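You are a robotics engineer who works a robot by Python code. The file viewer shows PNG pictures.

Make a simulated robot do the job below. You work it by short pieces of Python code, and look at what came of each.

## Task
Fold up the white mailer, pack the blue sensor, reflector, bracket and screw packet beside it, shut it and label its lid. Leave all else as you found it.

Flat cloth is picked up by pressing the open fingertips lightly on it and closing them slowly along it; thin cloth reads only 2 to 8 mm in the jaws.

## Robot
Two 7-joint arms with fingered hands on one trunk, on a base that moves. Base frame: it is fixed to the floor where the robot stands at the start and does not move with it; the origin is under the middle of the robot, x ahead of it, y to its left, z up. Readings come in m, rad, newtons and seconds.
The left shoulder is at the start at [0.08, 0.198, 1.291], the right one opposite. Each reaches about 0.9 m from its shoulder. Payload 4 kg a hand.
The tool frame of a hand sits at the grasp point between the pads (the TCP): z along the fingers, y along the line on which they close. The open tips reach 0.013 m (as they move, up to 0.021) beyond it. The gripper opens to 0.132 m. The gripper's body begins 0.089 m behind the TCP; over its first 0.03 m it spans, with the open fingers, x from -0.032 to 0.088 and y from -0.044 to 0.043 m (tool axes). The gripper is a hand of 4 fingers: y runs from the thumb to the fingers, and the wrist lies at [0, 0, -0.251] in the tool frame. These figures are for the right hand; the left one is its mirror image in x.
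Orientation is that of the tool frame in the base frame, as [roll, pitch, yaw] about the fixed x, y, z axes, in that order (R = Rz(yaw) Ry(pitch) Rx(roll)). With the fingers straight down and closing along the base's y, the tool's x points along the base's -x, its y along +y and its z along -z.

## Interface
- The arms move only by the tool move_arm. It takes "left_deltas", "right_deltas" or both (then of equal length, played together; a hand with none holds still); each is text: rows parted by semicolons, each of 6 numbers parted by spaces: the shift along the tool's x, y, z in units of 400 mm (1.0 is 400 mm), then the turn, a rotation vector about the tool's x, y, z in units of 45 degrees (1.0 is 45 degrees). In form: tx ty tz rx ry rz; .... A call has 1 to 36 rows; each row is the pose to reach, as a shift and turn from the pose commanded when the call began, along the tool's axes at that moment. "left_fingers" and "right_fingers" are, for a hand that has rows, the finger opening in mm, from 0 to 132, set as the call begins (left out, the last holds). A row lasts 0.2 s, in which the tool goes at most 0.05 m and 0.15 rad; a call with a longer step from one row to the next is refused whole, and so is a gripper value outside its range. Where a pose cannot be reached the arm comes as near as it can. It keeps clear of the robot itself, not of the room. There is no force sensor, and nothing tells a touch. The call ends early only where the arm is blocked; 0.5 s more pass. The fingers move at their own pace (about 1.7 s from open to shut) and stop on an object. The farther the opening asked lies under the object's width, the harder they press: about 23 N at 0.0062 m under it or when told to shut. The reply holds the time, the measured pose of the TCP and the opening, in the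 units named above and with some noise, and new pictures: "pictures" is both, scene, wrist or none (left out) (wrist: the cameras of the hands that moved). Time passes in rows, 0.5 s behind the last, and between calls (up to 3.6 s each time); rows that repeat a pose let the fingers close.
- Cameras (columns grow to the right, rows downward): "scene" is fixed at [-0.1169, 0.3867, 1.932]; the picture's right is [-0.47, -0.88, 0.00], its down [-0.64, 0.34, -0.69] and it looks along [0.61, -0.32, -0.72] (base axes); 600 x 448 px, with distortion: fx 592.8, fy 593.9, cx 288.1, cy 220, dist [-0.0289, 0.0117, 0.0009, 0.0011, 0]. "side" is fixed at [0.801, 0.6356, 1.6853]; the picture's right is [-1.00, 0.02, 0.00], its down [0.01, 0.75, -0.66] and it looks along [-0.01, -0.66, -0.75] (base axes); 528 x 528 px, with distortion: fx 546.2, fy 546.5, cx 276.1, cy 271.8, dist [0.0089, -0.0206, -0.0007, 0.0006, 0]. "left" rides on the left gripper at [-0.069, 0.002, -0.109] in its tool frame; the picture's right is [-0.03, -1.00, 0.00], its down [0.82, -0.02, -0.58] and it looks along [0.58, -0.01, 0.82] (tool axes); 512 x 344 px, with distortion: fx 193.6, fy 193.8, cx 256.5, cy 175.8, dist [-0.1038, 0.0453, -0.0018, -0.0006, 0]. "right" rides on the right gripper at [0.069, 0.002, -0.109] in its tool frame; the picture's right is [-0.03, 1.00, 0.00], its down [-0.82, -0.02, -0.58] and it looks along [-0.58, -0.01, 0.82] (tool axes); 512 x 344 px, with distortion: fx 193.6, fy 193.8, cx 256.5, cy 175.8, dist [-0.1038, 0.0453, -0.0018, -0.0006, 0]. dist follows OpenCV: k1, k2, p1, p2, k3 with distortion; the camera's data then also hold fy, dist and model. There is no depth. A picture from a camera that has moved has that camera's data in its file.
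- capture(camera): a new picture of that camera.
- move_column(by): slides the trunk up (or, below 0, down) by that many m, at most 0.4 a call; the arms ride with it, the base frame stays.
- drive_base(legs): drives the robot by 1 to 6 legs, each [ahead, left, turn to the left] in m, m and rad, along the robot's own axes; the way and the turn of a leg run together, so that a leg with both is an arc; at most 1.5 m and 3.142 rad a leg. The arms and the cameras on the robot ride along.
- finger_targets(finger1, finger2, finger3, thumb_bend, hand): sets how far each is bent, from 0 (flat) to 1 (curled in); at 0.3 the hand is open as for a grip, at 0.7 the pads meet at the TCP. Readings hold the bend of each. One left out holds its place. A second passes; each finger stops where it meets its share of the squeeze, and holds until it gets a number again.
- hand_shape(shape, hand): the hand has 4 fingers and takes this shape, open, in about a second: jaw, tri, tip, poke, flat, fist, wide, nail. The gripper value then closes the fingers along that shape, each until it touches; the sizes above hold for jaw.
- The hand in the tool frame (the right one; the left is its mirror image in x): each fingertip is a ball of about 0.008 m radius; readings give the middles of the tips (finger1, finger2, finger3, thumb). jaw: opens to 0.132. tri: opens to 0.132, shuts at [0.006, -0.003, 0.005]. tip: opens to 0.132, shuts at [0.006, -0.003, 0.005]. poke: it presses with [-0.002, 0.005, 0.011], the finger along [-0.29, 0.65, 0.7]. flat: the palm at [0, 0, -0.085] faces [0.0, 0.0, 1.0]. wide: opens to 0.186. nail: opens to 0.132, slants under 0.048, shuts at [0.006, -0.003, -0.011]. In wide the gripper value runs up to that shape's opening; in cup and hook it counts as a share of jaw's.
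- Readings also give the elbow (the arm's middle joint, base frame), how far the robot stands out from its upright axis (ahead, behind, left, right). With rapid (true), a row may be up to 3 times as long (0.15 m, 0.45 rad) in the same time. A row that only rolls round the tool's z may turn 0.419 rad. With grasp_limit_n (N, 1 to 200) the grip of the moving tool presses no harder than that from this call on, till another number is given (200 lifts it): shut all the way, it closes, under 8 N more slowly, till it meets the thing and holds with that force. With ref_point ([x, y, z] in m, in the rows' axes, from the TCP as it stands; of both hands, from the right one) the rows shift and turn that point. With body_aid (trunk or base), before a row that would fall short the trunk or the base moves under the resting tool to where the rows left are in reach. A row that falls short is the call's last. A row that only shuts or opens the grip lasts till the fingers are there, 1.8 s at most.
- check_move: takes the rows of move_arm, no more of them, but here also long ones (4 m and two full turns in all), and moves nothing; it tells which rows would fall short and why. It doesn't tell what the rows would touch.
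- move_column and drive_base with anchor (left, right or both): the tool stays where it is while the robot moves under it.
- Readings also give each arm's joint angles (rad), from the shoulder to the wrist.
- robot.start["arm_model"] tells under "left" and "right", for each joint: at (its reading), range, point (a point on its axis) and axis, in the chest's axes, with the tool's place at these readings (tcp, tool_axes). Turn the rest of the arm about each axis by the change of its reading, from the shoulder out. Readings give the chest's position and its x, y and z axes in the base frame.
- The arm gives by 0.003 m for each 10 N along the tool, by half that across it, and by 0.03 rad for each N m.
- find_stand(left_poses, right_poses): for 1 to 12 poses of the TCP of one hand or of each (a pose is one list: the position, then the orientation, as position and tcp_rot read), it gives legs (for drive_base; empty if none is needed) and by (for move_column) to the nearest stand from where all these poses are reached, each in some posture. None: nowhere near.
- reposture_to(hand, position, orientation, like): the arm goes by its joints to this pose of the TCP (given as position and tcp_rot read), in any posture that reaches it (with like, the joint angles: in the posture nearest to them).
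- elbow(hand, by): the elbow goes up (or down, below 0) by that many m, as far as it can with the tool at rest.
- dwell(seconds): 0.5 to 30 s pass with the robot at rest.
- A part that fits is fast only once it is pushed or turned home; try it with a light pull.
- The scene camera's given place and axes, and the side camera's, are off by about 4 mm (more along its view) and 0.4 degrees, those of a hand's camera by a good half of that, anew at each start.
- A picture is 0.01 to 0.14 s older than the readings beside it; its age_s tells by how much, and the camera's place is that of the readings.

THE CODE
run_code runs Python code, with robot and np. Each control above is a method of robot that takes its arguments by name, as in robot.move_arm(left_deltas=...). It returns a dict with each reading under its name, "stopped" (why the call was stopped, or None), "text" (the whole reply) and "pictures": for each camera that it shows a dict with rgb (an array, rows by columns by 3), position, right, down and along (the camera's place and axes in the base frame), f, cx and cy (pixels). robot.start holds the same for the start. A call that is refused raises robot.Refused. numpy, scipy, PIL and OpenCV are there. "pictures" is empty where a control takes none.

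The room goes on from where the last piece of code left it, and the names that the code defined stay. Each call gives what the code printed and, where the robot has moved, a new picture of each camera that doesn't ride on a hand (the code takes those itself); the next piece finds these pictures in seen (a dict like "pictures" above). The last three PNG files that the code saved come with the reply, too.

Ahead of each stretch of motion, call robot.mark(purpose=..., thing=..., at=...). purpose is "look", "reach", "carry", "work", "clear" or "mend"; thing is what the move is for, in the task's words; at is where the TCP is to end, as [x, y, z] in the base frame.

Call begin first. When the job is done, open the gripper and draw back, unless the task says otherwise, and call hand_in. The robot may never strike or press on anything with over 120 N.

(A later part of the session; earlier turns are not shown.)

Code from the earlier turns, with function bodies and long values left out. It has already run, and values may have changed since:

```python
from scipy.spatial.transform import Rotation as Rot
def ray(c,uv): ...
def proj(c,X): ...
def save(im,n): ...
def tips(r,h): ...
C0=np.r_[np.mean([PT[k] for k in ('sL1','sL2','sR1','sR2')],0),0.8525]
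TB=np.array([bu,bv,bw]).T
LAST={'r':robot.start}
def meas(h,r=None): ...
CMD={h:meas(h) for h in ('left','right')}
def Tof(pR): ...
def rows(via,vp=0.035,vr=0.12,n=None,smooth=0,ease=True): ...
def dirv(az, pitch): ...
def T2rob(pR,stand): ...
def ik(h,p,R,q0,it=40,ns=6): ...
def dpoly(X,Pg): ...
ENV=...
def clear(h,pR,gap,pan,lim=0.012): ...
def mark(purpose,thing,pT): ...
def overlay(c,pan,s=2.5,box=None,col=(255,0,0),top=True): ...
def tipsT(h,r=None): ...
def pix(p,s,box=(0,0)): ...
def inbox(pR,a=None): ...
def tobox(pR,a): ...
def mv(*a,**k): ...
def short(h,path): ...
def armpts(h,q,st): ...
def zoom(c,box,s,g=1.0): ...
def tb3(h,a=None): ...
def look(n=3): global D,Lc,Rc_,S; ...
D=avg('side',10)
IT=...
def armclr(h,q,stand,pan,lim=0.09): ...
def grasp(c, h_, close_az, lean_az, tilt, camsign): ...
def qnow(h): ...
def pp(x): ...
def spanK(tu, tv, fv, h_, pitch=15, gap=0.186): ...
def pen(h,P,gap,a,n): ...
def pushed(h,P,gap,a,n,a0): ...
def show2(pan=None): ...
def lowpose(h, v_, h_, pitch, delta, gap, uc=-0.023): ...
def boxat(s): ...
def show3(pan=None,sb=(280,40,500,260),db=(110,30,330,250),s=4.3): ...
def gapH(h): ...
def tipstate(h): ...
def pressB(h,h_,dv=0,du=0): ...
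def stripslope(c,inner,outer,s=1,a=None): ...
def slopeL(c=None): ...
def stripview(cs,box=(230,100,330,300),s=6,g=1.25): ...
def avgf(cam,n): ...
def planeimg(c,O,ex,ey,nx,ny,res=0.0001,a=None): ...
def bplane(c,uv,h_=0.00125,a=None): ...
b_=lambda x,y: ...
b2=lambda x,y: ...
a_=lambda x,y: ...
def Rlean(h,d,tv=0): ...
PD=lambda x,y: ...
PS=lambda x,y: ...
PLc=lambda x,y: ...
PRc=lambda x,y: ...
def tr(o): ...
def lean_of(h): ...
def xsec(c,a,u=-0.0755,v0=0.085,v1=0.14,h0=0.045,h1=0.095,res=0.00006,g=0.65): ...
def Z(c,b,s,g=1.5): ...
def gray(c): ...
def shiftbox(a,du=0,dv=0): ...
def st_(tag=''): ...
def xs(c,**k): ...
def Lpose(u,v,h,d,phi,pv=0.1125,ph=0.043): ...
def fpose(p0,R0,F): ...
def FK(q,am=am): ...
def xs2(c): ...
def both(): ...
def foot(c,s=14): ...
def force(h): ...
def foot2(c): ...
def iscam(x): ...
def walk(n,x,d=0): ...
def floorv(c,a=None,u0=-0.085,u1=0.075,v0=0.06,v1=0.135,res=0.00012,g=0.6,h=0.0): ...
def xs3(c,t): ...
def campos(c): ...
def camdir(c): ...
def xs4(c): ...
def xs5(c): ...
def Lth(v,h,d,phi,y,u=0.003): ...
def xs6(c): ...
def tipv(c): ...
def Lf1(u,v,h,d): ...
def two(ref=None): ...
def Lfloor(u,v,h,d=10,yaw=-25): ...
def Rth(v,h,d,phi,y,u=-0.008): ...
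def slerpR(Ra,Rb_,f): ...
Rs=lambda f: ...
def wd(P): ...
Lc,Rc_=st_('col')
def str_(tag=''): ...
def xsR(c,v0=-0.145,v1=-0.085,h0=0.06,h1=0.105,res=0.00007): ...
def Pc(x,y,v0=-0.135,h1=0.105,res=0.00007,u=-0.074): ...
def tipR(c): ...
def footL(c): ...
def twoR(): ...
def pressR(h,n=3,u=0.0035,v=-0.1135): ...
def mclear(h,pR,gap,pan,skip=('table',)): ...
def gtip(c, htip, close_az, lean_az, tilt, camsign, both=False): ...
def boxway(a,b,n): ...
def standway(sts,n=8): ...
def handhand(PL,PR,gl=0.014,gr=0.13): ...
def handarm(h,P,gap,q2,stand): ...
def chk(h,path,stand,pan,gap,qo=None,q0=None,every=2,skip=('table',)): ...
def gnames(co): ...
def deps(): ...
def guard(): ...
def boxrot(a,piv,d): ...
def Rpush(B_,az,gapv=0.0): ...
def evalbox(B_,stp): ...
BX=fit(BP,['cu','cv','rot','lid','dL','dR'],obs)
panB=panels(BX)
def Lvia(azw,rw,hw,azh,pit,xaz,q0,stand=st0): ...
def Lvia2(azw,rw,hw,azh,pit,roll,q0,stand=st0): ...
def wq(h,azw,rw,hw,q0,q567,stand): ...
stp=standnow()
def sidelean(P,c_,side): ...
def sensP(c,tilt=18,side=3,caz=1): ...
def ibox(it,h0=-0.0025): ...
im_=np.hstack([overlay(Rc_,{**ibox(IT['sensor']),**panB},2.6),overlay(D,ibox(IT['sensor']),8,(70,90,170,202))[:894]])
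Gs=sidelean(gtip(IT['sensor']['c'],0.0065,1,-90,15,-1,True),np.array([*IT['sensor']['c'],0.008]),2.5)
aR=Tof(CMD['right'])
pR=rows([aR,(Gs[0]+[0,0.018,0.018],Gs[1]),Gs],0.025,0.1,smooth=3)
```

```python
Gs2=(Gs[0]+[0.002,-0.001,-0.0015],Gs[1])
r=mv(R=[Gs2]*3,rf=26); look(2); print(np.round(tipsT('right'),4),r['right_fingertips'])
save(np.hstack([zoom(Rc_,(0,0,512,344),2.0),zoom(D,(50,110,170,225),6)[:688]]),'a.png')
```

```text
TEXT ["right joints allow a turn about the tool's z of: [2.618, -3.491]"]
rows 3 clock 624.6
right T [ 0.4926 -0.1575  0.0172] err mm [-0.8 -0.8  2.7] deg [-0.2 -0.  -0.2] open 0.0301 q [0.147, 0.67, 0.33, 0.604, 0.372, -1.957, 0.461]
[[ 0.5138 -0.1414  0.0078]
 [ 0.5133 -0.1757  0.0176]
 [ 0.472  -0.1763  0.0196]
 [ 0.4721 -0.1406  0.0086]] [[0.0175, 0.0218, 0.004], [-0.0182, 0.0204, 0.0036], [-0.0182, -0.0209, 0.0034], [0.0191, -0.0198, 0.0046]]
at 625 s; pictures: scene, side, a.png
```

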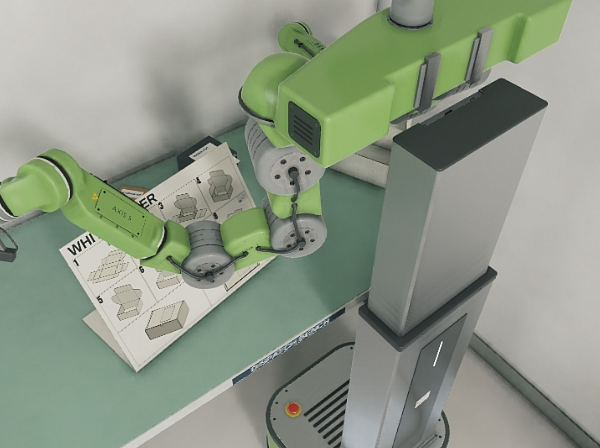

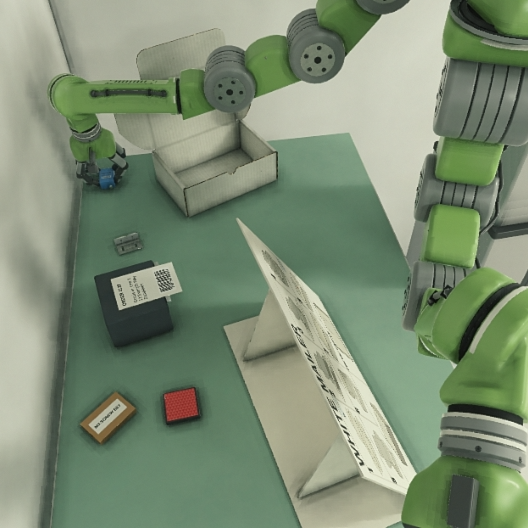

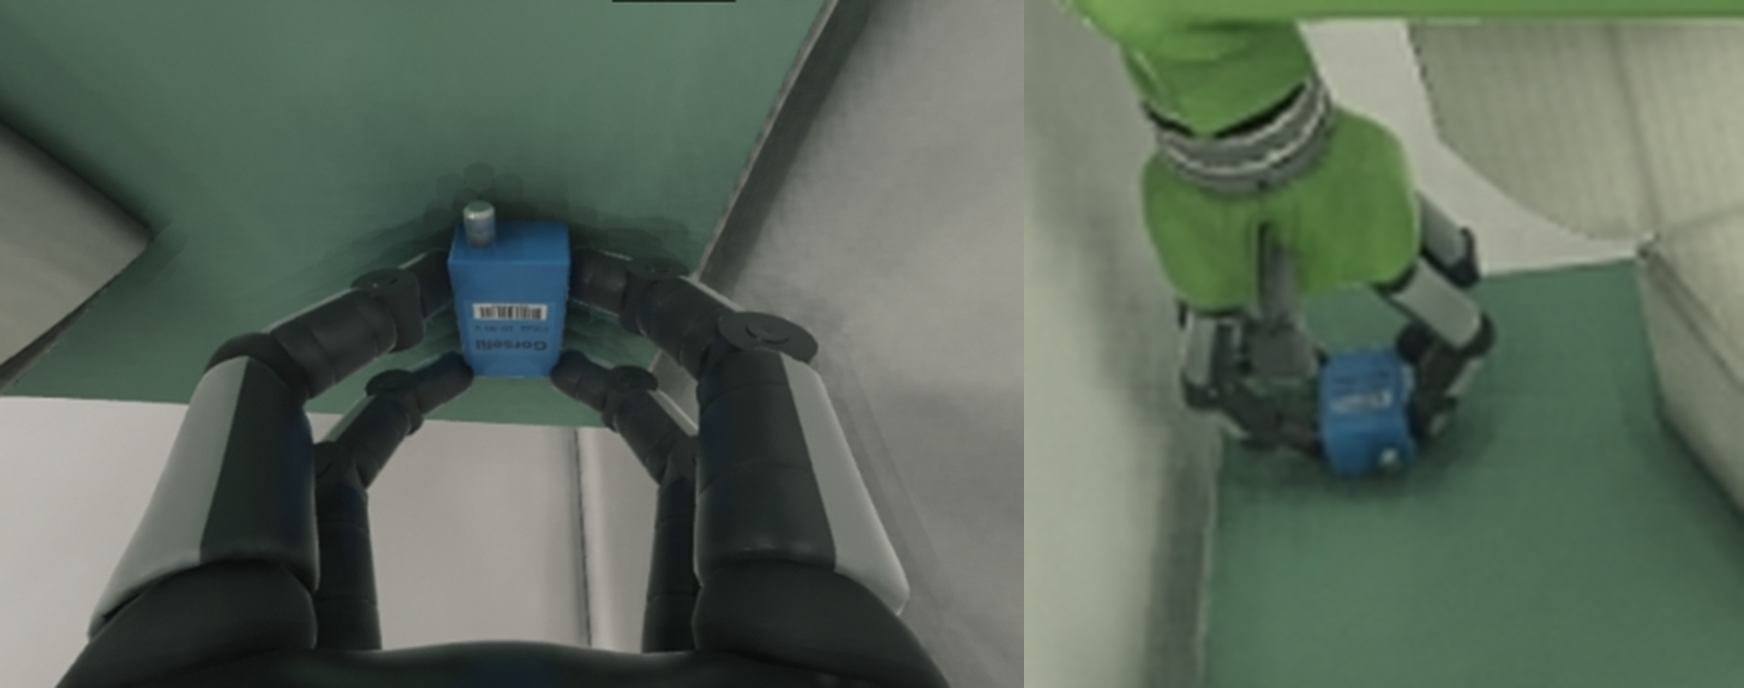

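```python
def heldpts(it,P,h0=-0.001):
    b_=ibox(it,h0); X=np.vstack([b_['top'],b_['bot']]); return (X-P[0])@P[1]
def placeP(HP,xy,R_,gap=0.001,floor=0.0015):
    X=HP@R_.T; c_=inbox((np.array([*xy,0]),np.eye(3)))[0]; m_=X.mean(0)
    return np.array([c_[0]-m_[0],c_[1]-m_[1],floor+gap-X[:,2].min()]),R_
def heldclr(HP,P,pan):
    X=HP@P[1].T+P[0]; X=np.vstack([X,(X+np.roll(X,1,0))/2]); return min((round(float(dpoly(X,Pg).min()),3),n) for n,Pg in {**pan,**ENV}.items() if n not in('table','base'))
def Rdrop(lean,baz=0,side=0):
    az=BX['rot']+baz; R_=grasp((0,0),0,az+90,az,lean,-1)[1]; return Rot.from_rotvec(dirv(az,0)*np.radians(side)).as_matrix()@R_
HPs=heldpts(IT['sensor'],Tof(meas('right')))
for lean,xy in ((6,(-0.02,-0.04)),(9,(-0.018,-0.04)),(11,(-0.016,-0.04))):
    P=placeP(HPs,xy,Rdrop(lean)); q,e=ik('right',*T2rob(P,stp),qnow('right'),80,30)
    print(lean,np.round(P[0],3),clear('right',P,0.04,panB,0.02),np.round(q,1),armclr('right',q,stp,panB,0.1))
Ps=placeP(HPs,(-0.018,-0.04),Rdrop(9)); aR=Tof(CMD['right'])
hov=(inbox((np.array([-0.022,-0.035,0.075]),np.eye(3)))[0],Ps[1])
via=[aR,(aR[0]+[0,0.012,0.018],aR[1]),(np.array([0.488,-0.075,0.075]),aR[1]),(np.array([0.44,-0.035,0.125]),slerpR(aR[1],Ps[1],0.25)),(np.array([0.30,-0.06,0.135]),slerpR(aR[1],Ps[1],0.7)),(hov[0]+[0.005,0.003,0.045],Ps[1]),hov]
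pR=rows(via,0.04,0.12,smooth=6); print(len(pR))
q=chk('right',pR+[Ps],stp,panB,0.032,every=1); print([heldclr(HPs,P,panB) for P in pR]); print(short('right',pR)); guard()
```

```text
6 [ 0.193 -0.106  0.025] ['base/tip 9', 'iR/fing 16', 'table/tip 13'] [ 0.3 -0.7  0.9  1.7  0.8 -2.4  0.2] {}
9 [ 0.194 -0.107  0.024] ['base/tip 7', 'iR/fing 16', 'table/tip 11'] [ 0.3 -0.7  0.8  1.8  0.8 -2.4  0.2] {}
11 [ 0.194 -0.109  0.023] ['base/tip 6', 'iR/fing 16', 'table/tip 9'] [ 0.2 -0.7  0.8  1.8  0.7 -2.3  0.2] {}
14
0 [ 0.493 -0.145  0.029] e0.000 [0.1, 0.7, 0.3, 0.6, 0.4, -2.0, 0.5] d0.61 (0.02, 'dL/palm') {'bwall': 0.081} 
1 [ 0.491 -0.115  0.051] e0.000 [0.1, 0.6, 0.4, 0.7, 0.5, -2.1, 0.6] d0.60 (0.019, 'dL/fing') {'bwall': 0.084} 
2 [ 0.487 -0.083  0.071] e0.000 [0.0, 0.6, 0.5, 0.7, 0.5, -2.2, 0.7] d0.58 (0.028, 'dL/fing') {} 
3 [ 0.47  -0.06   0.094] e0.000 [-0.0, 0.4, 0.7, 0.8, 0.6, -2.4, 0.8] d0.56 (0.04, 'dL/fing') {} 
4 [ 0.446 -0.042  0.117] e0.000 [-0.0, 0.3, 0.9, 0.8, 0.8, -2.5, 0.9] d0.53 (0.053, 'dL/tip') {} 
5 [ 0.411 -0.04   0.127] e0.000 [-0.0, 0.1, 1.1, 0.8, 0.8, -2.6, 0.9] d0.49 (0.055, 'oL/tip') {} 
6 [ 0.374 -0.047  0.13 ] e0.000 [-0.0, -0.2, 1.3, 0.8, 0.8, -2.6, 0.8] d0.45 (0.035, 'oL/tip') {} 
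7 [ 0.337 -0.053  0.132] e0.000 [-0.0, -0.4, 1.4, 0.9, 0.9, -2.7, 0.8] d0.41 (0.039, 'iL/tip') {} 
8 [ 0.301 -0.061  0.134] e0.000 [0.0, -0.6, 1.5, 1.1, 0.9, -2.7, 0.8] d0.37 (0.037, 'iL/tip') {} 
9 [ 0.265 -0.073  0.13 ] e0.000 [0.1, -0.7, 1.5, 1.3, 1.0, -2.7, 0.7] d0.34 (0.05, 'F/tip') {} 
10 [ 0.231 -0.086  0.125] e0.000 [0.1, -0.8, 1.5, 1.5, 1.0, -2.7, 0.6] d0.30 (0.046, 'F/tip') {} 
11 [ 0.201 -0.098  0.108] e0.000 [0.2, -0.9, 1.3, 1.6, 1.0, -2.6, 0.4] d0.29 (0.037, 'F/tip') {} 
12 [ 0.196 -0.1    0.086] e0.000 [0.2, -0.8, 1.2, 1.7, 0.9, -2.6, 0.4] d0.29 (0.031, 'F/dist') {} 
13 [ 0.195 -0.101  0.075] e0.000 [0.2, -0.8, 1.1, 1.7, 0.9, -2.5, 0.3] d0.30 (0.029, 'F/fing') {} 
14 [ 0.194 -0.107  0.024] e0.000 [0.3, -0.7, 0.9, 1.8, 0.7, -2.4, 0.2] d0.33 (0.018, 'iR/fing') {} 
[(0.071, 'bwall'), (0.074, 'bwall'), (0.072, 'dL'), (0.058, 'dL'), (0.055, 'dL'), (0.055, 'oL'), (0.032, 'oL'), (0.033, 'iL'), (0.039, 'iL'), (0.045, 'F'), (0.041, 'F'), (0.031, 'F'), (0.029, 'F'), (0.028, 'F')]
right hand would fall short: row 11, 12, 13, 14 (row 11: the arm would meet the robot's body; short by 0.013 m and 0.017 rad; another posture of the arm reaches the last pose; with body_aid the robot looks for
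at 625 s; pictures: scene, side
```

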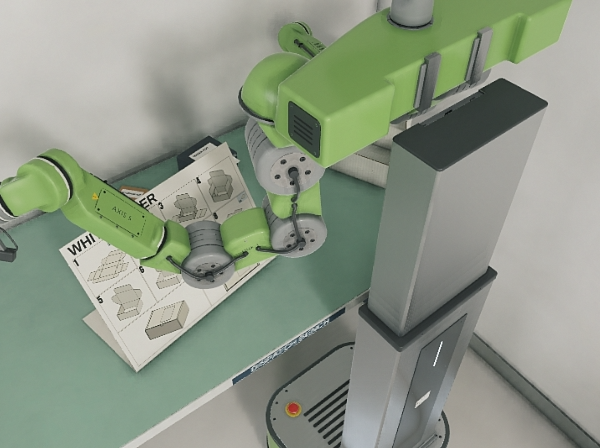

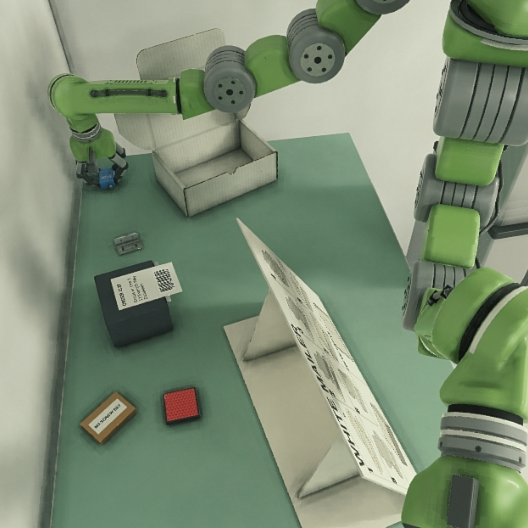

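```python
def bp(u,v,h): return inbox((np.array([u,v,h]),np.eye(3)))[0]
hov=(bp(-0.019,-0.036,0.045),Ps[1])
via=[aR,(aR[0]+[0,0.012,0.018],aR[1]),(np.array([0.488,-0.075,0.075]),aR[1]),(np.array([0.44,-0.035,0.122]),slerpR(aR[1],Ps[1],0.25)),(bp(-0.02,0.085,0.128),slerpR(aR[1],Ps[1],0.6)),(bp(-0.016,0.03,0.10),slerpR(aR[1],Ps[1],0.9)),(bp(-0.017,-0.015,0.06),Ps[1]),hov]
pR=rows(via,0.04,0.12,smooth=6); print(len(pR))
q=chk('right',pR+[Ps],stp,panB,0.032,every=1); print([heldclr(HPs,P,panB) for P in pR]); print(short('right',pR+[Ps])); guard()
```

```text
13
0 [ 0.493 -0.144  0.03 ] e0.000 [0.1, 0.7, 0.3, 0.6, 0.4, -2.0, 0.5] d0.61 (0.02, 'dL/palm') {'bwall': 0.081} 
1 [ 0.491 -0.112  0.053] e0.000 [0.1, 0.6, 0.4, 0.7, 0.5, -2.1, 0.6] d0.60 (0.019, 'dL/fing') {'bwall': 0.084} 
2 [ 0.485 -0.079  0.074] e0.000 [0.0, 0.5, 0.5, 0.7, 0.6, -2.3, 0.7] d0.58 (0.03, 'dL/fing') {} 
3 [ 0.464 -0.055  0.098] e0.000 [-0.0, 0.4, 0.7, 0.8, 0.7, -2.4, 0.8] d0.55 (0.043, 'dL/fing') {} 
4 [ 0.435 -0.039  0.119] e0.000 [-0.1, 0.2, 1.0, 0.8, 0.8, -2.6, 0.9] d0.52 (0.055, 'dL/tip') {} 
5 [ 0.396 -0.043  0.124] e0.000 [-0.0, -0.0, 1.2, 0.8, 0.8, -2.6, 0.9] d0.47 (0.042, 'oL/tip') {} 
6 [ 0.356 -0.05   0.126] e0.000 [-0.0, -0.3, 1.4, 0.9, 0.9, -2.6, 0.8] d0.43 (0.029, 'oL/tip') {} 
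7 [ 0.317 -0.058  0.126] e0.000 [0.0, -0.5, 1.5, 1.0, 0.9, -2.7, 0.8] d0.39 (0.029, 'oL/tip') {} 
8 [ 0.282 -0.071  0.114] e0.000 [0.1, -0.6, 1.4, 1.2, 0.9, -2.6, 0.7] d0.36 (0.029, 'iL/tip') {} 
9 [ 0.251 -0.085  0.093] e0.000 [0.1, -0.7, 1.3, 1.4, 0.9, -2.6, 0.5] d0.34 (0.038, 'F/tip') {} 
10 [ 0.223 -0.095  0.067] e0.000 [0.2, -0.7, 1.1, 1.6, 0.8, -2.5, 0.4] d0.32 (0.031, 'F/fing') {} 
11 [ 0.205 -0.101  0.052] e0.000 [0.2, -0.8, 1.0, 1.7, 0.8, -2.4, 0.3] d0.32 (0.028, 'F/fing') {} 
12 [ 0.195 -0.104  0.045] e0.000 [0.2, -0.8, 1.0, 1.8, 0.8, -2.4, 0.3] d0.31 (0.022, 'iR/fing') {} 
13 [ 0.194 -0.107  0.024] e0.000 [0.3, -0.7, 0.9, 1.8, 0.7, -2.4, 0.2] d0.33 (0.018, 'iR/fing') {} 
[(0.071, 'bwall'), (0.075, 'bwall'), (0.07, 'dL'), (0.056, 'dL'), (0.057, 'dL'), (0.04, 'oL'), (0.026, 'iL'), (0.027, 'iL'), (0.037, 'F'), (0.034, 'F'), (0.033, 'F'), (0.031, 'F'), (0.03, 'F')]
every row is in reach
at 625 s; pictures: scene, side
```

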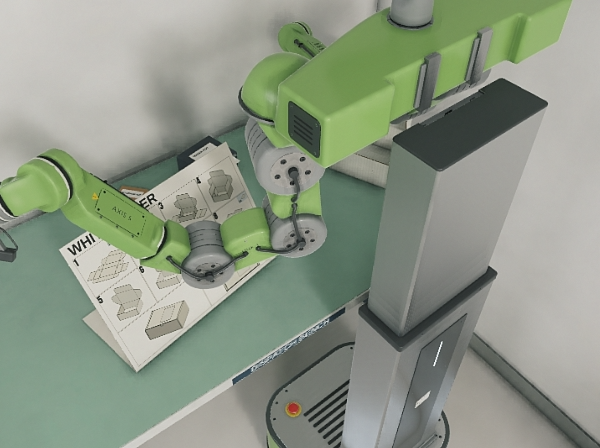

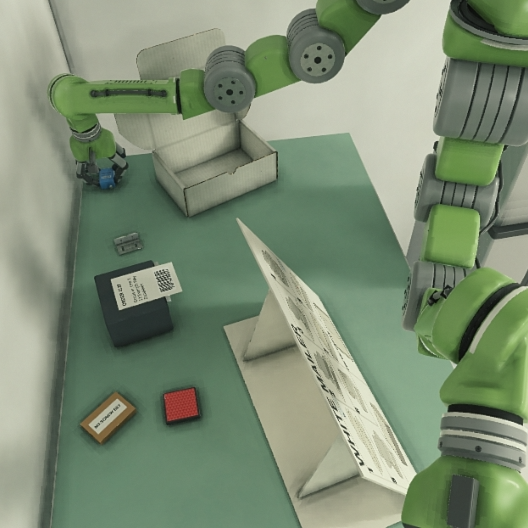

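```python
Ps=placeP(HPs,(-0.019,-0.04),Rdrop(11),gap=0.0); hov=(bp(-0.02,-0.036,0.043),Ps[1])
via=via[:-2]+[(bp(-0.017,-0.015,0.06),Ps[1]),hov,Ps]
pR=rows(via,0.036,0.12,smooth=5); print(len(pR),short('right',pR),min(mclear('right',P,0.032,panB) for P in pR))
mark('carry','blue sensor',Ps[0])
r=mv(R=pR); look(2); print(tb3('right'))
save(np.hstack([overlay(Rc_,panB,2.0),zoom(D,(140,100,280,225),5.6)[:688]]),'a.png')
```

```text
15 every row is in reach (0.018, 'iR/fing')
TEXT ["right joints allow a turn about the tool's z of: [0.349, -3.665]", "stopped in row 13 (right hand): the arm was blocked (arm near the robot's body); the commanded pose is now the measured one"]
STOPPED stopped in row 13 (right hand): the arm was blocked (arm near the robot's body); the commanded pose is now the measured one
right T [ 0.246  -0.0863  0.0924] err mm [52.8 19.9 70.1] deg [ 1.   0.3 -1.6] open 0.0302 q [0.126, -0.675, 1.229, 1.522, 0.925, -2.637, 0.548]
Traceback (most recent call last):
  File "code512", line 5, in <module>
    r=mv(R=pR); look(2); print(tb3('right'))
  File "code44", line 6, in mv
    if r['stopped']: raise Stop(r['stopped'])
                     ^^^^^^^^^^^^^^^^^^^^^^^^
Stop: stopped in row 13 (right hand): the arm was blocked (arm near the robot's body); the commanded pose is now the measured one
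at 628 s; pictures: scene, side
```

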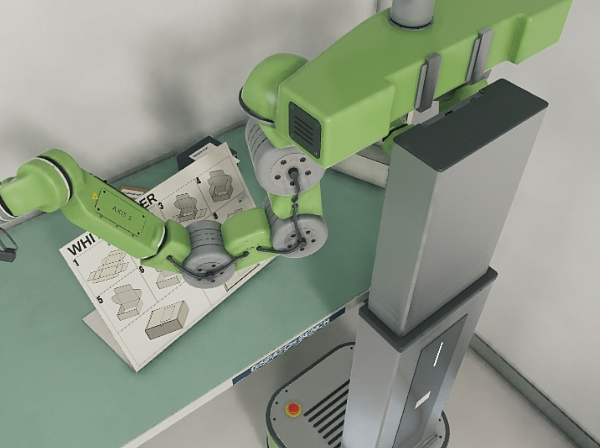

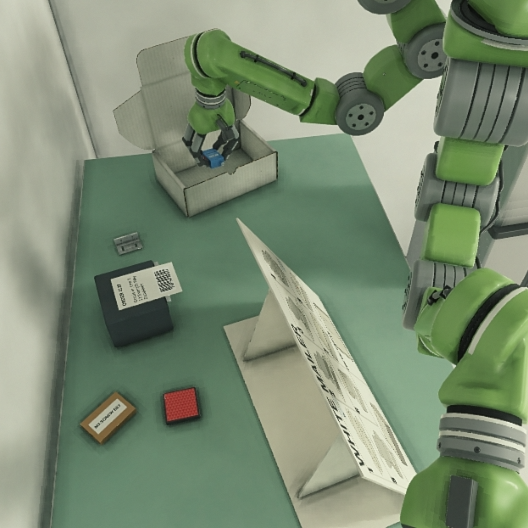

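```python
aR=Tof(CMD['right']); print(np.round(qnow('right'),2))
for sd in (8,-8): print(sd,np.round(tobox((np.zeros(3),Rdrop(9,0,sd)),BX)[1][:,2],2))
sd=8 if tobox((np.zeros(3),Rdrop(9,0,8)),BX)[1][1,2]<0 else -8
Ps=placeP(HPs,(-0.018,-0.04),Rdrop(9,0,sd*1.15),gap=0.0)
via=[aR,(bp(-0.017,-0.015,0.052),slerpR(aR[1],Ps[1],0.8)),(Ps[0]+[0,0,0.012],Ps[1]),Ps]
pR=rows(via,0.025,0.08,smooth=4); q=chk('right',pR,stp,panB,0.032,every=1); print(short('right',pR),[heldclr(HPs,P,panB) for P in pR][-1])
```

```text
[ 0.13 -0.68  1.23  1.52  0.92 -2.64  0.55]
8 [ 0.16  0.14 -0.98]
-8 [ 0.16 -0.14 -0.98]
0 [ 0.24  -0.089  0.085] e0.000 [0.1, -0.7, 1.2, 1.5, 0.9, -2.6, 0.5] d0.33 (0.036, 'F/dist') {} 
1 [ 0.228 -0.093  0.069] e0.000 [0.1, -0.7, 1.2, 1.5, 0.8, -2.6, 0.5] d0.34 (0.032, 'F/fing') {} 
2 [ 0.215 -0.098  0.054] e0.000 [0.1, -0.7, 1.2, 1.5, 0.8, -2.6, 0.4] d0.35 (0.029, 'F/fing') {} 
3 [ 0.202 -0.104  0.04 ] e0.000 [0.2, -0.7, 1.2, 1.5, 0.8, -2.5, 0.4] d0.35 (0.026, 'F/fing') {} 
4 [ 0.195 -0.107  0.03 ] e0.000 [0.2, -0.7, 1.1, 1.5, 0.8, -2.5, 0.4] d0.35 (0.024, 'F/fing') {} 
5 [ 0.195 -0.107  0.024] e0.000 [0.2, -0.7, 1.1, 1.5, 0.7, -2.5, 0.3] d0.36 (0.024, 'F/fing') {} 
every row is in reach (0.032, 'F')
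at 628 s; pictures: scene, side
```

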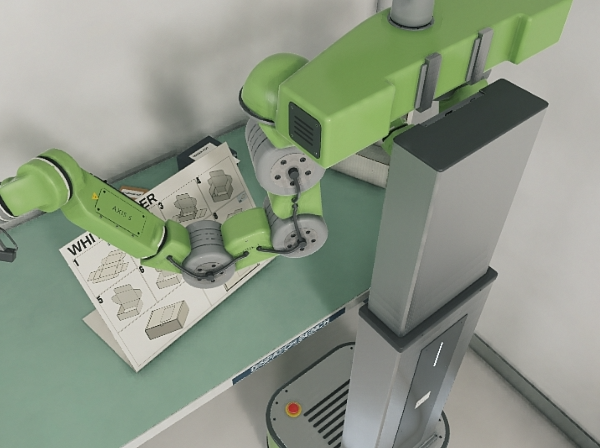

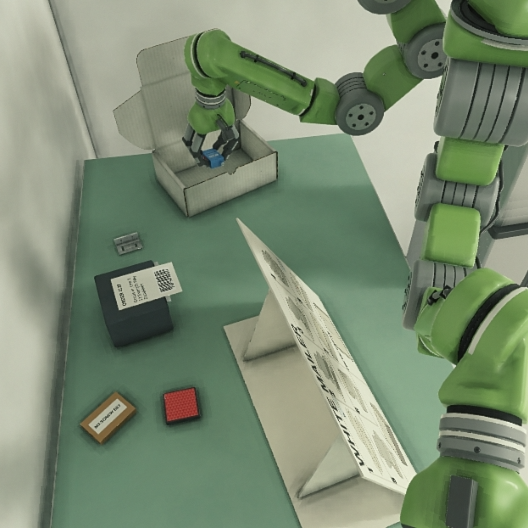

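```python
mark('carry','blue sensor',Ps[0])
r=mv(R=pR); look(2); print(tb3('right'))
save(np.hstack([overlay(Rc_,panB,2.0),zoom(D,(140,100,280,225),5.6)[:688]]),'a.png')
```

```text
TEXT ["right joints allow a turn about the tool's z of: [0.175, -3.491]"]
rows 6 clock 629.3
right T [ 0.197  -0.1072  0.0241] err mm [ 2.1 -0.3  0. ] deg [-0.2 -0.3 -0.3] open 0.0302 q [0.166, -0.682, 1.038, 1.55, 0.784, -2.545, 0.387]
[[-0.032  -0.0151  0.014 ]
 [ 0.0032 -0.0157  0.0203]
 [ 0.0029 -0.0565  0.027 ]
 [-0.0337 -0.0568  0.0212]]
at 629 s; pictures: scene, side, a.png
```

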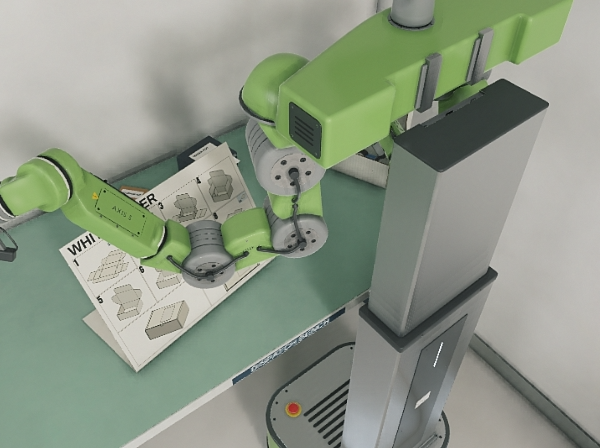

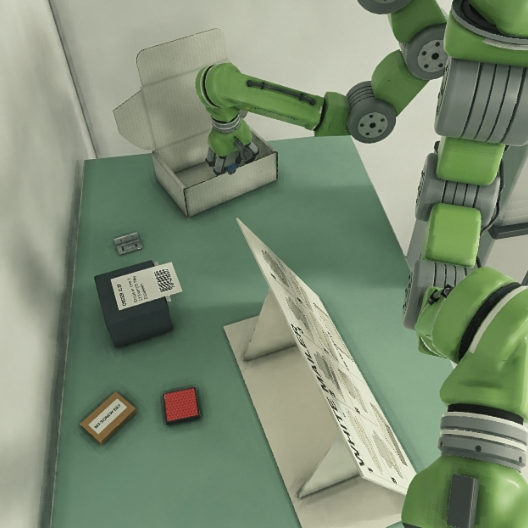

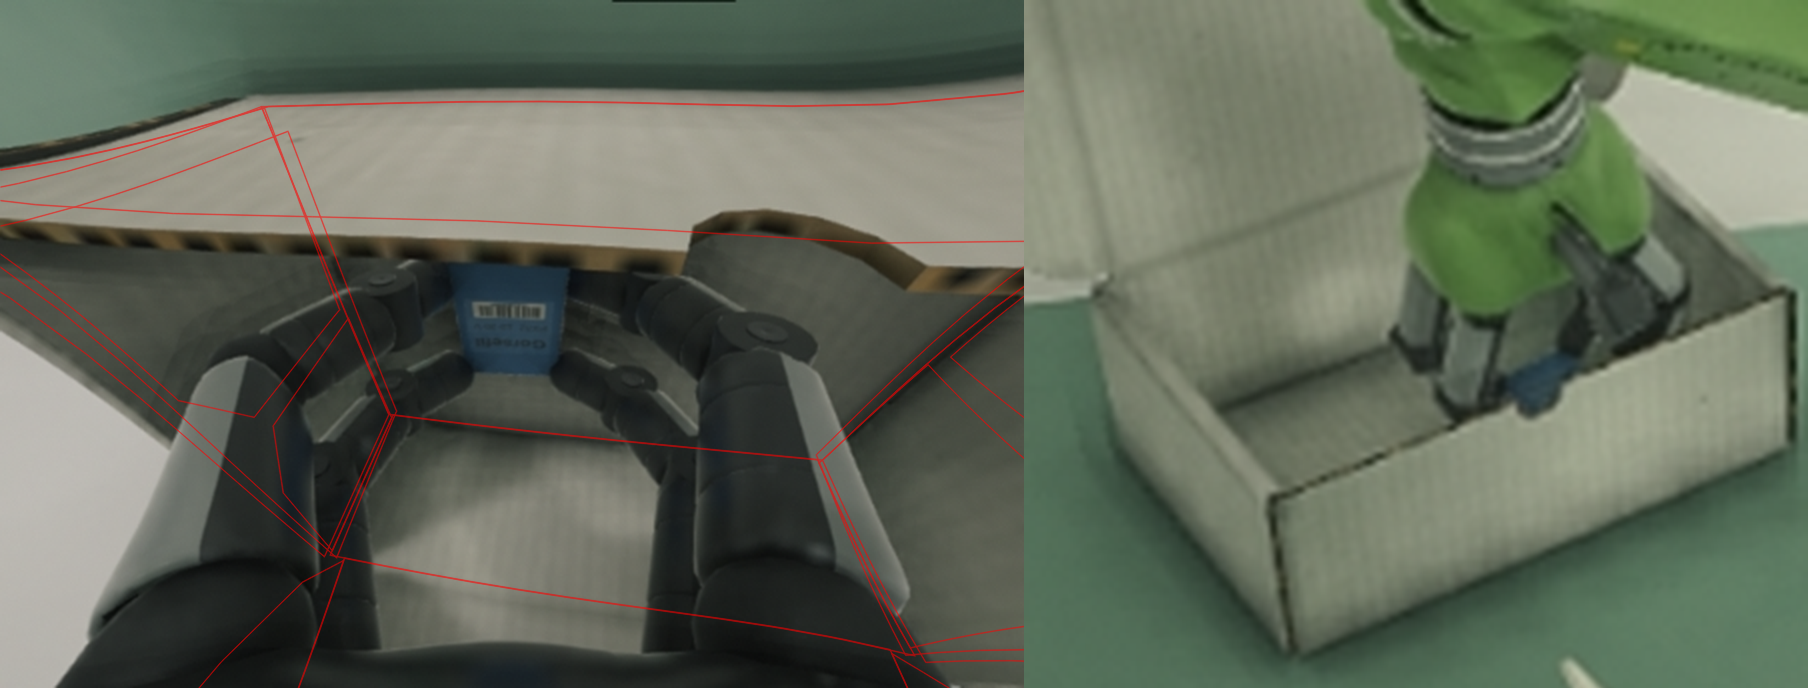

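```python
def armclr2(h,q,stand,names,pan={}):
    A=armpts(h,q,stand); out={}
    for nm,i in (('upper',2),('elb',3),('fore',4)):
        Pp=np.array([A[i]+(A[i+1]-A[i])*t for t in np.linspace(0,1,15)]); out[nm]=round(min(float(dpoly(Pp,{**ENV,**pan}[n]).min()) for n in names),3)
    return out
for caz,tilt in ((1.7,38),(6,40),(8,42),(6,36)):
    P=gtip(IT['reflector']['c'],0.007,caz,90,tilt,1); q,e=ik('right',*T2rob(P,stp),qnow('right'),120,6)
    P2=(P[0]+[0,-0.03,0.06],P[1]); q2,e=ik('right',*T2rob(P2,stp),q,120,6)
    print(caz,tilt,np.round(q,2),armclr2('right',q,stp,['board']),armclr2('right',q2,stp,['board']),mclear('right',P,0.068,panB))
Gr=gtip(IT['reflector']['c'],0.007,6,90,40,1); pre=(Gr[0]+[0.002,-0.028,0.05],Gr[1]); aR=Tof(CMD['right'])
via=[aR,(aR[0]+[0.003,0.001,0.028],aR[1]),(bp(-0.017,0.02,0.10),Rdrop(5,0,sd*0.3)),(np.array([0.32,0.02,0.135]),slerpR(Rdrop(5),Gr[1],0.3)),(np.array([0.385,0.22,0.135]),slerpR(Rdrop(5),Gr[1],0.85)),(np.array([0.382,0.37,0.115]),Gr[1]),pre]
pR=[aR]*2+rows(via,0.044,0.12,smooth=7); print(len(pR))
q=chk('right',pR,stp,panB,0.068,every=1); print(short('right',pR)); guard()
```

```text
1.7 38 [-0.64  0.55  0.44  0.52  0.97 -1.37  0.85] {'upper': 0.19, 'elb': 0.105, 'fore': 0.074} {'upper': 0.212, 'elb': 0.129, 'fore': 0.087} (0.06, 'disp/palm')
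6 40 [-0.62  0.6   0.39  0.49  1.05 -1.39  0.74] {'upper': 0.188, 'elb': 0.108, 'fore': 0.083} {'upper': 0.21, 'elb': 0.131, 'fore': 0.097} (0.055, 'disp/palm')
8 42 [-0.6   0.62  0.36  0.47  1.1  -1.39  0.67] {'upper': 0.188, 'elb': 0.111, 'fore': 0.09} {'upper': 0.211, 'elb': 0.135, 'fore': 0.104} (0.051, 'disp2/palm')
6 36 [-0.64  0.64  0.37  0.47  0.98 -1.41  0.8 ] {'upper': 0.182, 'elb': 0.098, 'fore': 0.071} {'upper': 0.204, 'elb': 0.122, 'fore': 0.086} (0.064, 'disp/palm')
19
0 [ 0.195 -0.107  0.024] e0.000 [0.2, -0.7, 1.0, 1.5, 0.8, -2.5, 0.4] d0.36 (0.017, 'iR/fing') {} 
1 [ 0.195 -0.107  0.024] e0.000 [0.2, -0.7, 1.0, 1.5, 0.8, -2.5, 0.4] d0.36 (0.017, 'iR/fing') {} 
2 [ 0.199 -0.105  0.045] e0.000 [0.2, -0.7, 1.2, 1.5, 0.8, -2.6, 0.4] d0.35 (0.022, 'iR/fing') {} 
3 [ 0.226 -0.095  0.078] e0.000 [0.2, -0.8, 1.4, 1.4, 0.9, -2.6, 0.5] d0.34 (0.035, 'F/fing') {} 
4 [ 0.255 -0.074  0.103] e0.000 [0.2, -0.7, 1.5, 1.2, 1.0, -2.7, 0.6] d0.35 (0.032, 'iL/tip') {} 
5 [ 0.279 -0.04   0.115] e0.000 [0.1, -0.6, 1.5, 1.1, 1.2, -2.7, 0.7] d0.37 (0.021, 'iL/tip') {} 
6 [ 0.303 -0.005  0.127] e0.000 [0.1, -0.5, 1.6, 1.0, 1.3, -2.7, 0.9] d0.39 (0.037, 'F/tip') {} 
7 [0.324 0.033 0.134] e0.000 [0.0, -0.4, 1.5, 0.9, 1.4, -2.7, 0.9] d0.41 (0.038, 'F/tip') {} 
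8 [0.338 0.075 0.135] e0.000 [-0.0, -0.3, 1.5, 0.8, 1.4, -2.7, 1.0] d0.43 (0.053, 'F/tip') {} 
9 [0.351 0.117 0.135] e0.000 [-0.1, -0.2, 1.4, 0.8, 1.4, -2.6, 1.1] d0.44 (0.074, 'disp/tip') {} 
10 [0.365 0.158 0.135] e0.000 [-0.1, -0.1, 1.3, 0.8, 1.5, -2.5, 1.1] d0.46 (0.059, 'disp0/tip') {} 
11 [0.378 0.2   0.135] e0.000 [-0.2, 0.0, 1.1, 0.8, 1.5, -2.4, 1.1] d0.48 (0.042, 'disp/tip') {} 
12 [0.384 0.243 0.132] e0.000 [-0.2, 0.1, 1.0, 0.8, 1.4, -2.3, 1.1] d0.50 (0.037, 'label/tip') {} 
13 [0.384 0.287 0.126] e0.000 [-0.3, 0.1, 0.9, 0.9, 1.4, -2.2, 1.1] d0.51 (0.03, 'label/tip') {} 
14 [0.383 0.33  0.12 ] e0.000 [-0.4, 0.2, 0.8, 0.9, 1.3, -2.0, 1.1] d0.52 (0.028, 'disp2/tip') {} 
15 [0.381 0.373 0.111] e0.000 [-0.4, 0.3, 0.7, 0.9, 1.3, -1.9, 1.0] d0.54 (0.048, 'disp2/fing') {} 
16 [0.378 0.412 0.092] e0.000 [-0.5, 0.4, 0.6, 0.8, 1.2, -1.8, 1.0] d0.56 (0.063, 'disp/fing') {} 
17 [0.376 0.435 0.079] e0.000 [-0.6, 0.4, 0.5, 0.8, 1.1, -1.7, 1.0] d0.58 (0.071, 'disp2/palm') {} 
18 [0.375 0.447 0.072] e0.000 [-0.6, 0.5, 0.4, 0.8, 1.1, -1.7, 0.9] d0.58 (0.07, 'disp2/palm') {} 
every row is in reach
at 629 s; pictures: scene, side
```

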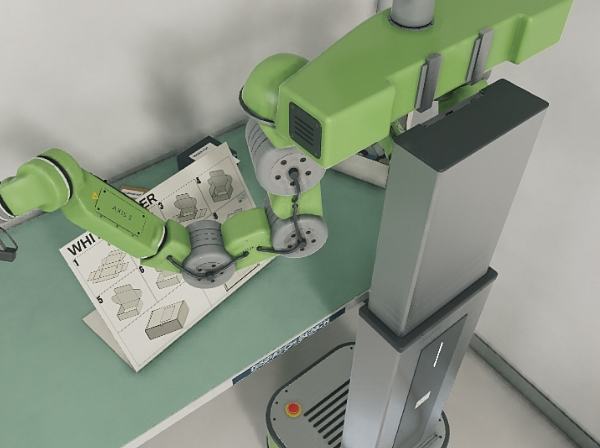

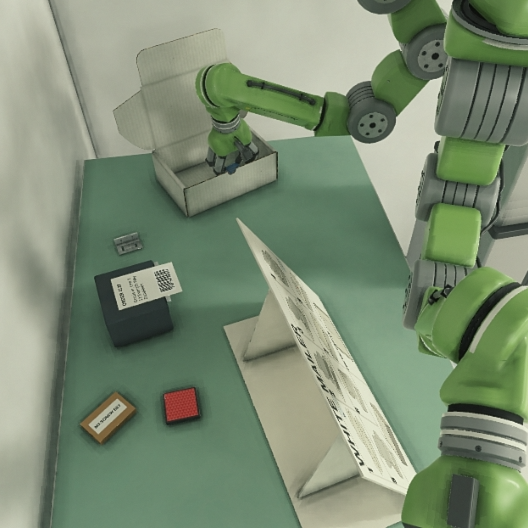

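```python
via=[aR,(aR[0]+[0.003,0.001,0.024],Rdrop(8,0,sd*1.4)),(bp(-0.017,0.0,0.07),Rdrop(6,0,sd*1.2)),(bp(-0.024,0.04,0.115),Rdrop(3,0,sd*0.5)),(np.array([0.335,0.03,0.135]),slerpR(Rdrop(5),Gr[1],0.35)),(np.array([0.385,0.22,0.138]),slerpR(Rdrop(5),Gr[1],0.85)),(np.array([0.382,0.37,0.118]),Gr[1]),pre]
pR=[(aR[0]+[0,0,-0.0008],aR[1])]*2+rows(via,0.044,0.12,smooth=6); print(len(pR))
q=qnow('right'); qs_=[]
for P in pR: q,e=ik('right',*T2rob(P,stp),q); qs_.append(q)
print(np.round(np.min(qs_,0),2),np.round(np.max(qs_,0),2),min(mclear('right',P,0.068,panB) for P in pR),short('right',pR))
assert np.min(qs_,0)[1]>-0.76 and np.min(qs_,0)[5]>-2.8
mark('clear','blue sensor',via[3][0])
r=mv(R=pR,rf=68); look(3)
save(np.hstack([overlay(Rc_,{**{'r'+k_:v_ for k_,v_ in ibox(IT['reflector']).items()},**ibox(IT['packet'])},2.0),zoom(D,(140,100,280,225),5.6)[:688]]),'a.png')
```

```text
20
[-0.57 -0.73  0.44  0.77  0.76 -2.76  0.35] [ 0.17  0.48  1.58  1.54  1.46 -1.66  1.09] (0.017, 'iR/fing') every row is in reach
TEXT ["right joints allow a turn about the tool's z of: [2.269, -4.014]"]
rows 20 clock 635.3
right T [0.3777 0.4455 0.0706] err mm [ 2.8 -1.  -1.8] deg [-0.1 -0.   0.1] open 0.0681 q [-0.569, 0.412, 0.756, 0.445, 1.096, -1.562, 0.848]
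at 635 s; pictures: scene, side, a.png
```

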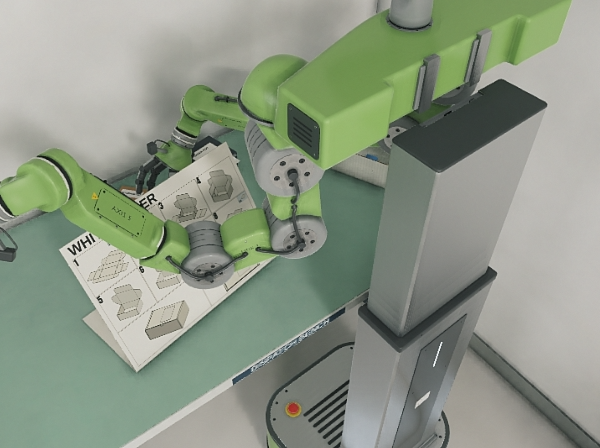

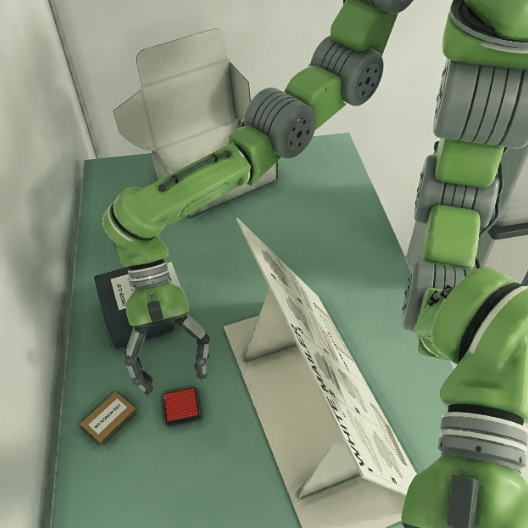

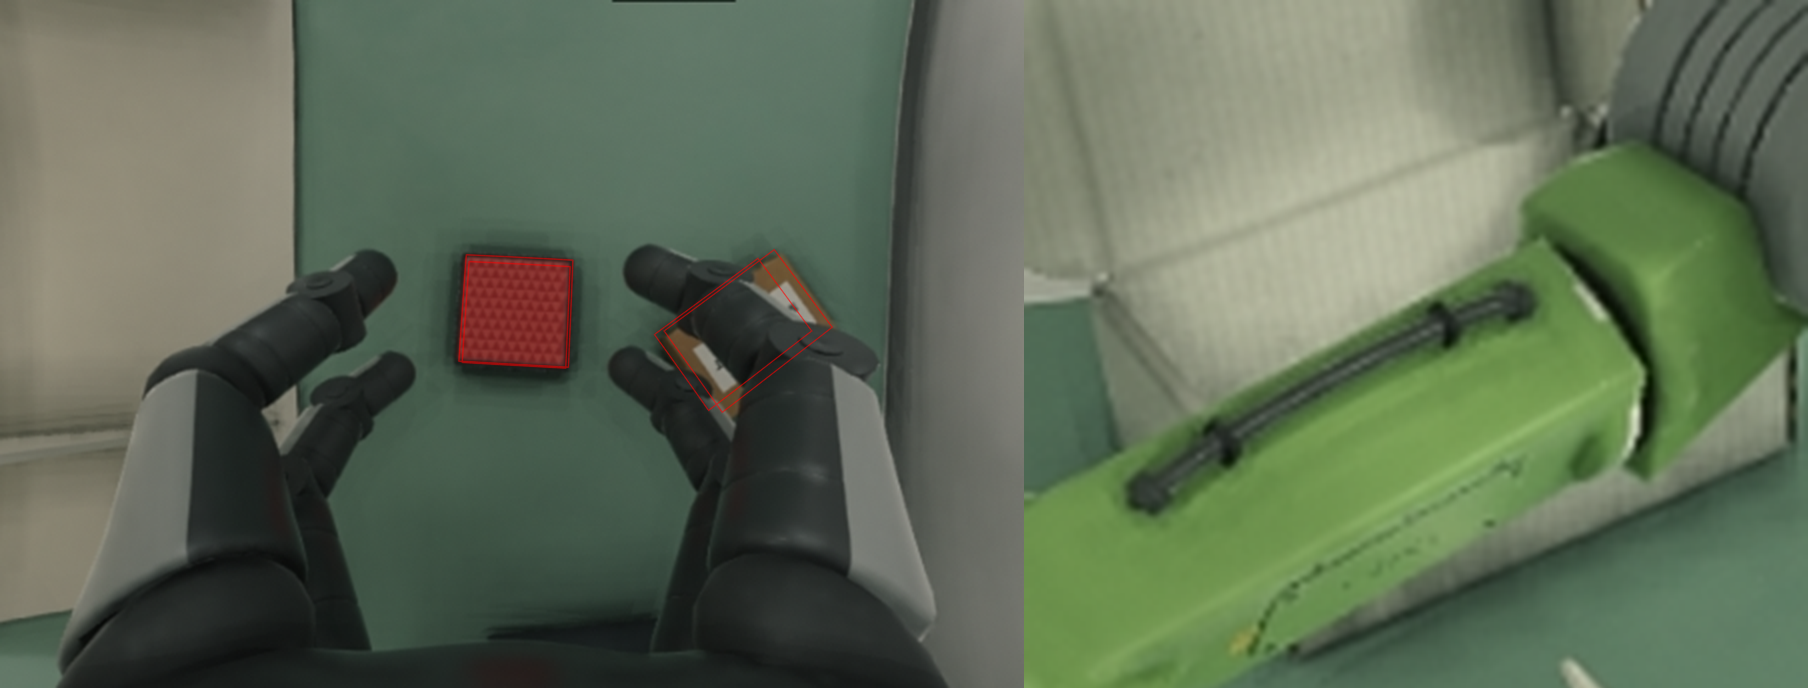

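```python
save(np.hstack([zoom(Rc_,(215,110,305,200),9,1.5),zoom(Rc_,(320,115,430,215),8.1,1.3)[:810]]),'a.png')
def onT(c,uv,h_):
    o_,d_=ray(c,uv); o_=TB.T@(o_-C0); d_=TB.T@d_; return o_+d_*(h_-o_[2])/d_[2]
for p_ in ((459,247),(579,251),(576,376),(453,371)): print(np.round(onT(Rc_,pix(p_,2,(0,0)),0.009),4))
```

```text
[0.3425 0.4936 0.009 ]
[0.4032 0.4964 0.009 ]
[0.4061 0.4336 0.009 ]
[0.3457 0.4309 0.009 ]
at 635 s; pictures: a.png
```

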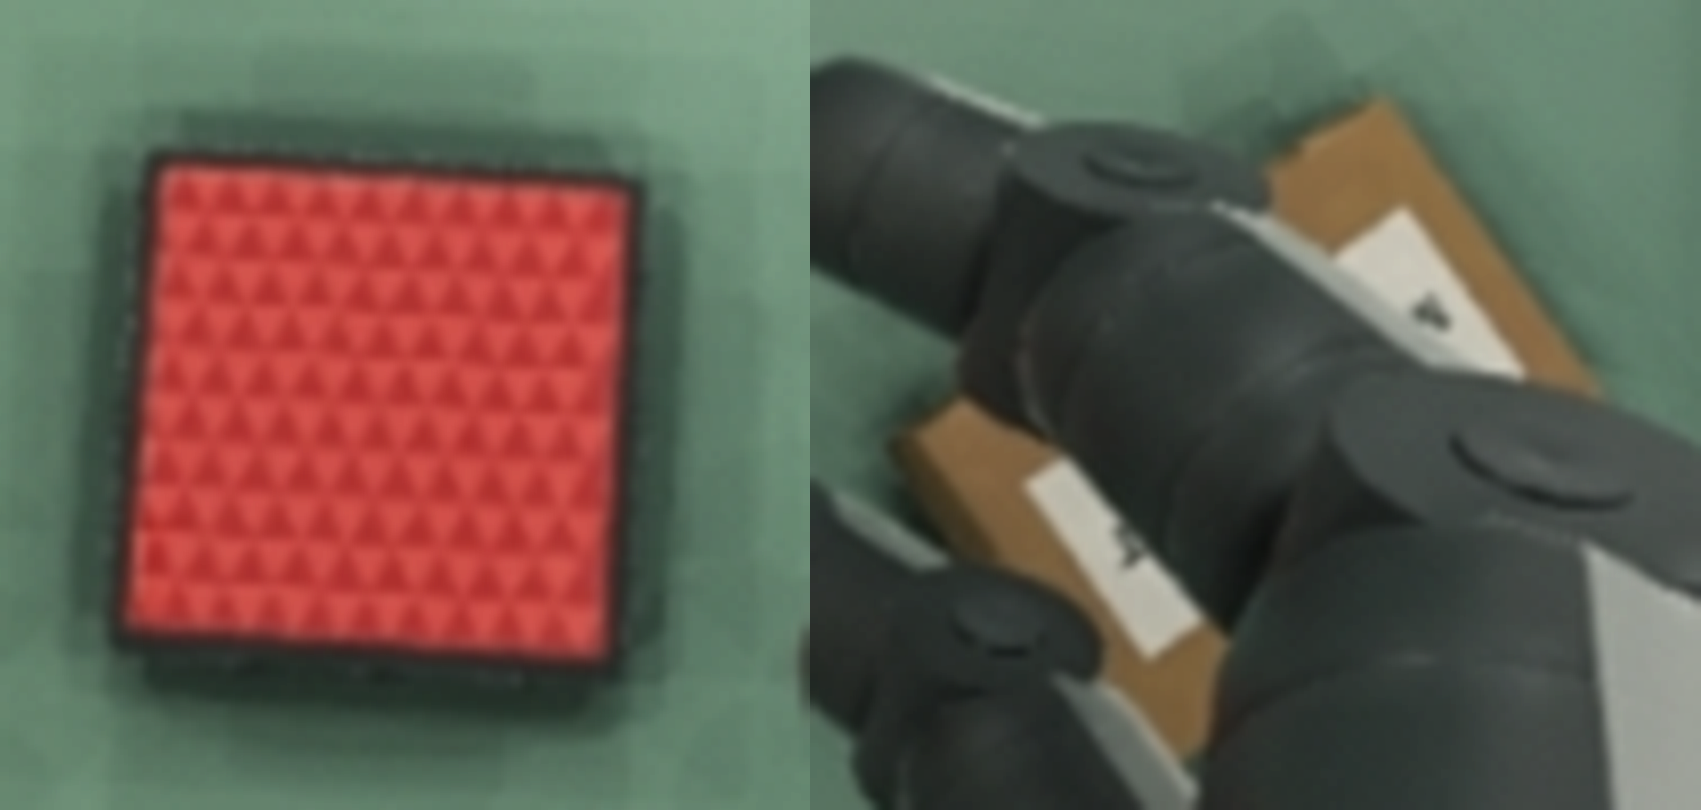

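```python
IT['reflector'].update(c=np.array([0.3765,0.4636]),sz=(0.06,0.062,0.010),ang=2.7)
Gr=gtip(IT['reflector']['c'],0.0068,5.5,90,40,1); off=np.array([0.002,-0.001,-0.0005]); Grc=(Gr[0]-off,Gr[1]); aR=Tof(CMD['right'])
pR=rows([aR,(Grc[0]+[0,-0.004,0.018],Gr[1]),Grc],0.018,0.1,smooth=3)
mark('reach','reflector',Gr[0])
r=mv(R=pR,rf=76); look(2); print(np.round(tipsT('right'),4))
save(np.hstack([zoom(Rc_,(0,0,512,344),2.0),zoom(D,(120,340,240,455),6)[:688]]),'a.png')
```

```text
TEXT ["right joints allow a turn about the tool's z of: [2.443, -3.84]"]
rows 5 clock 636.7
right T [0.3752 0.4735 0.0234] err mm [ 1.7 -1.6  0.7] deg [-0.  -0.3 -0. ] open 0.0761 q [-0.614, 0.585, 0.501, 0.367, 1.04, -1.358, 0.714]
[[0.4192 0.4956 0.0305]
 [0.421  0.4675 0.0083]
 [0.3304 0.4577 0.0074]
 [0.3288 0.4881 0.0309]]
at 637 s; pictures: scene, side, a.png
```

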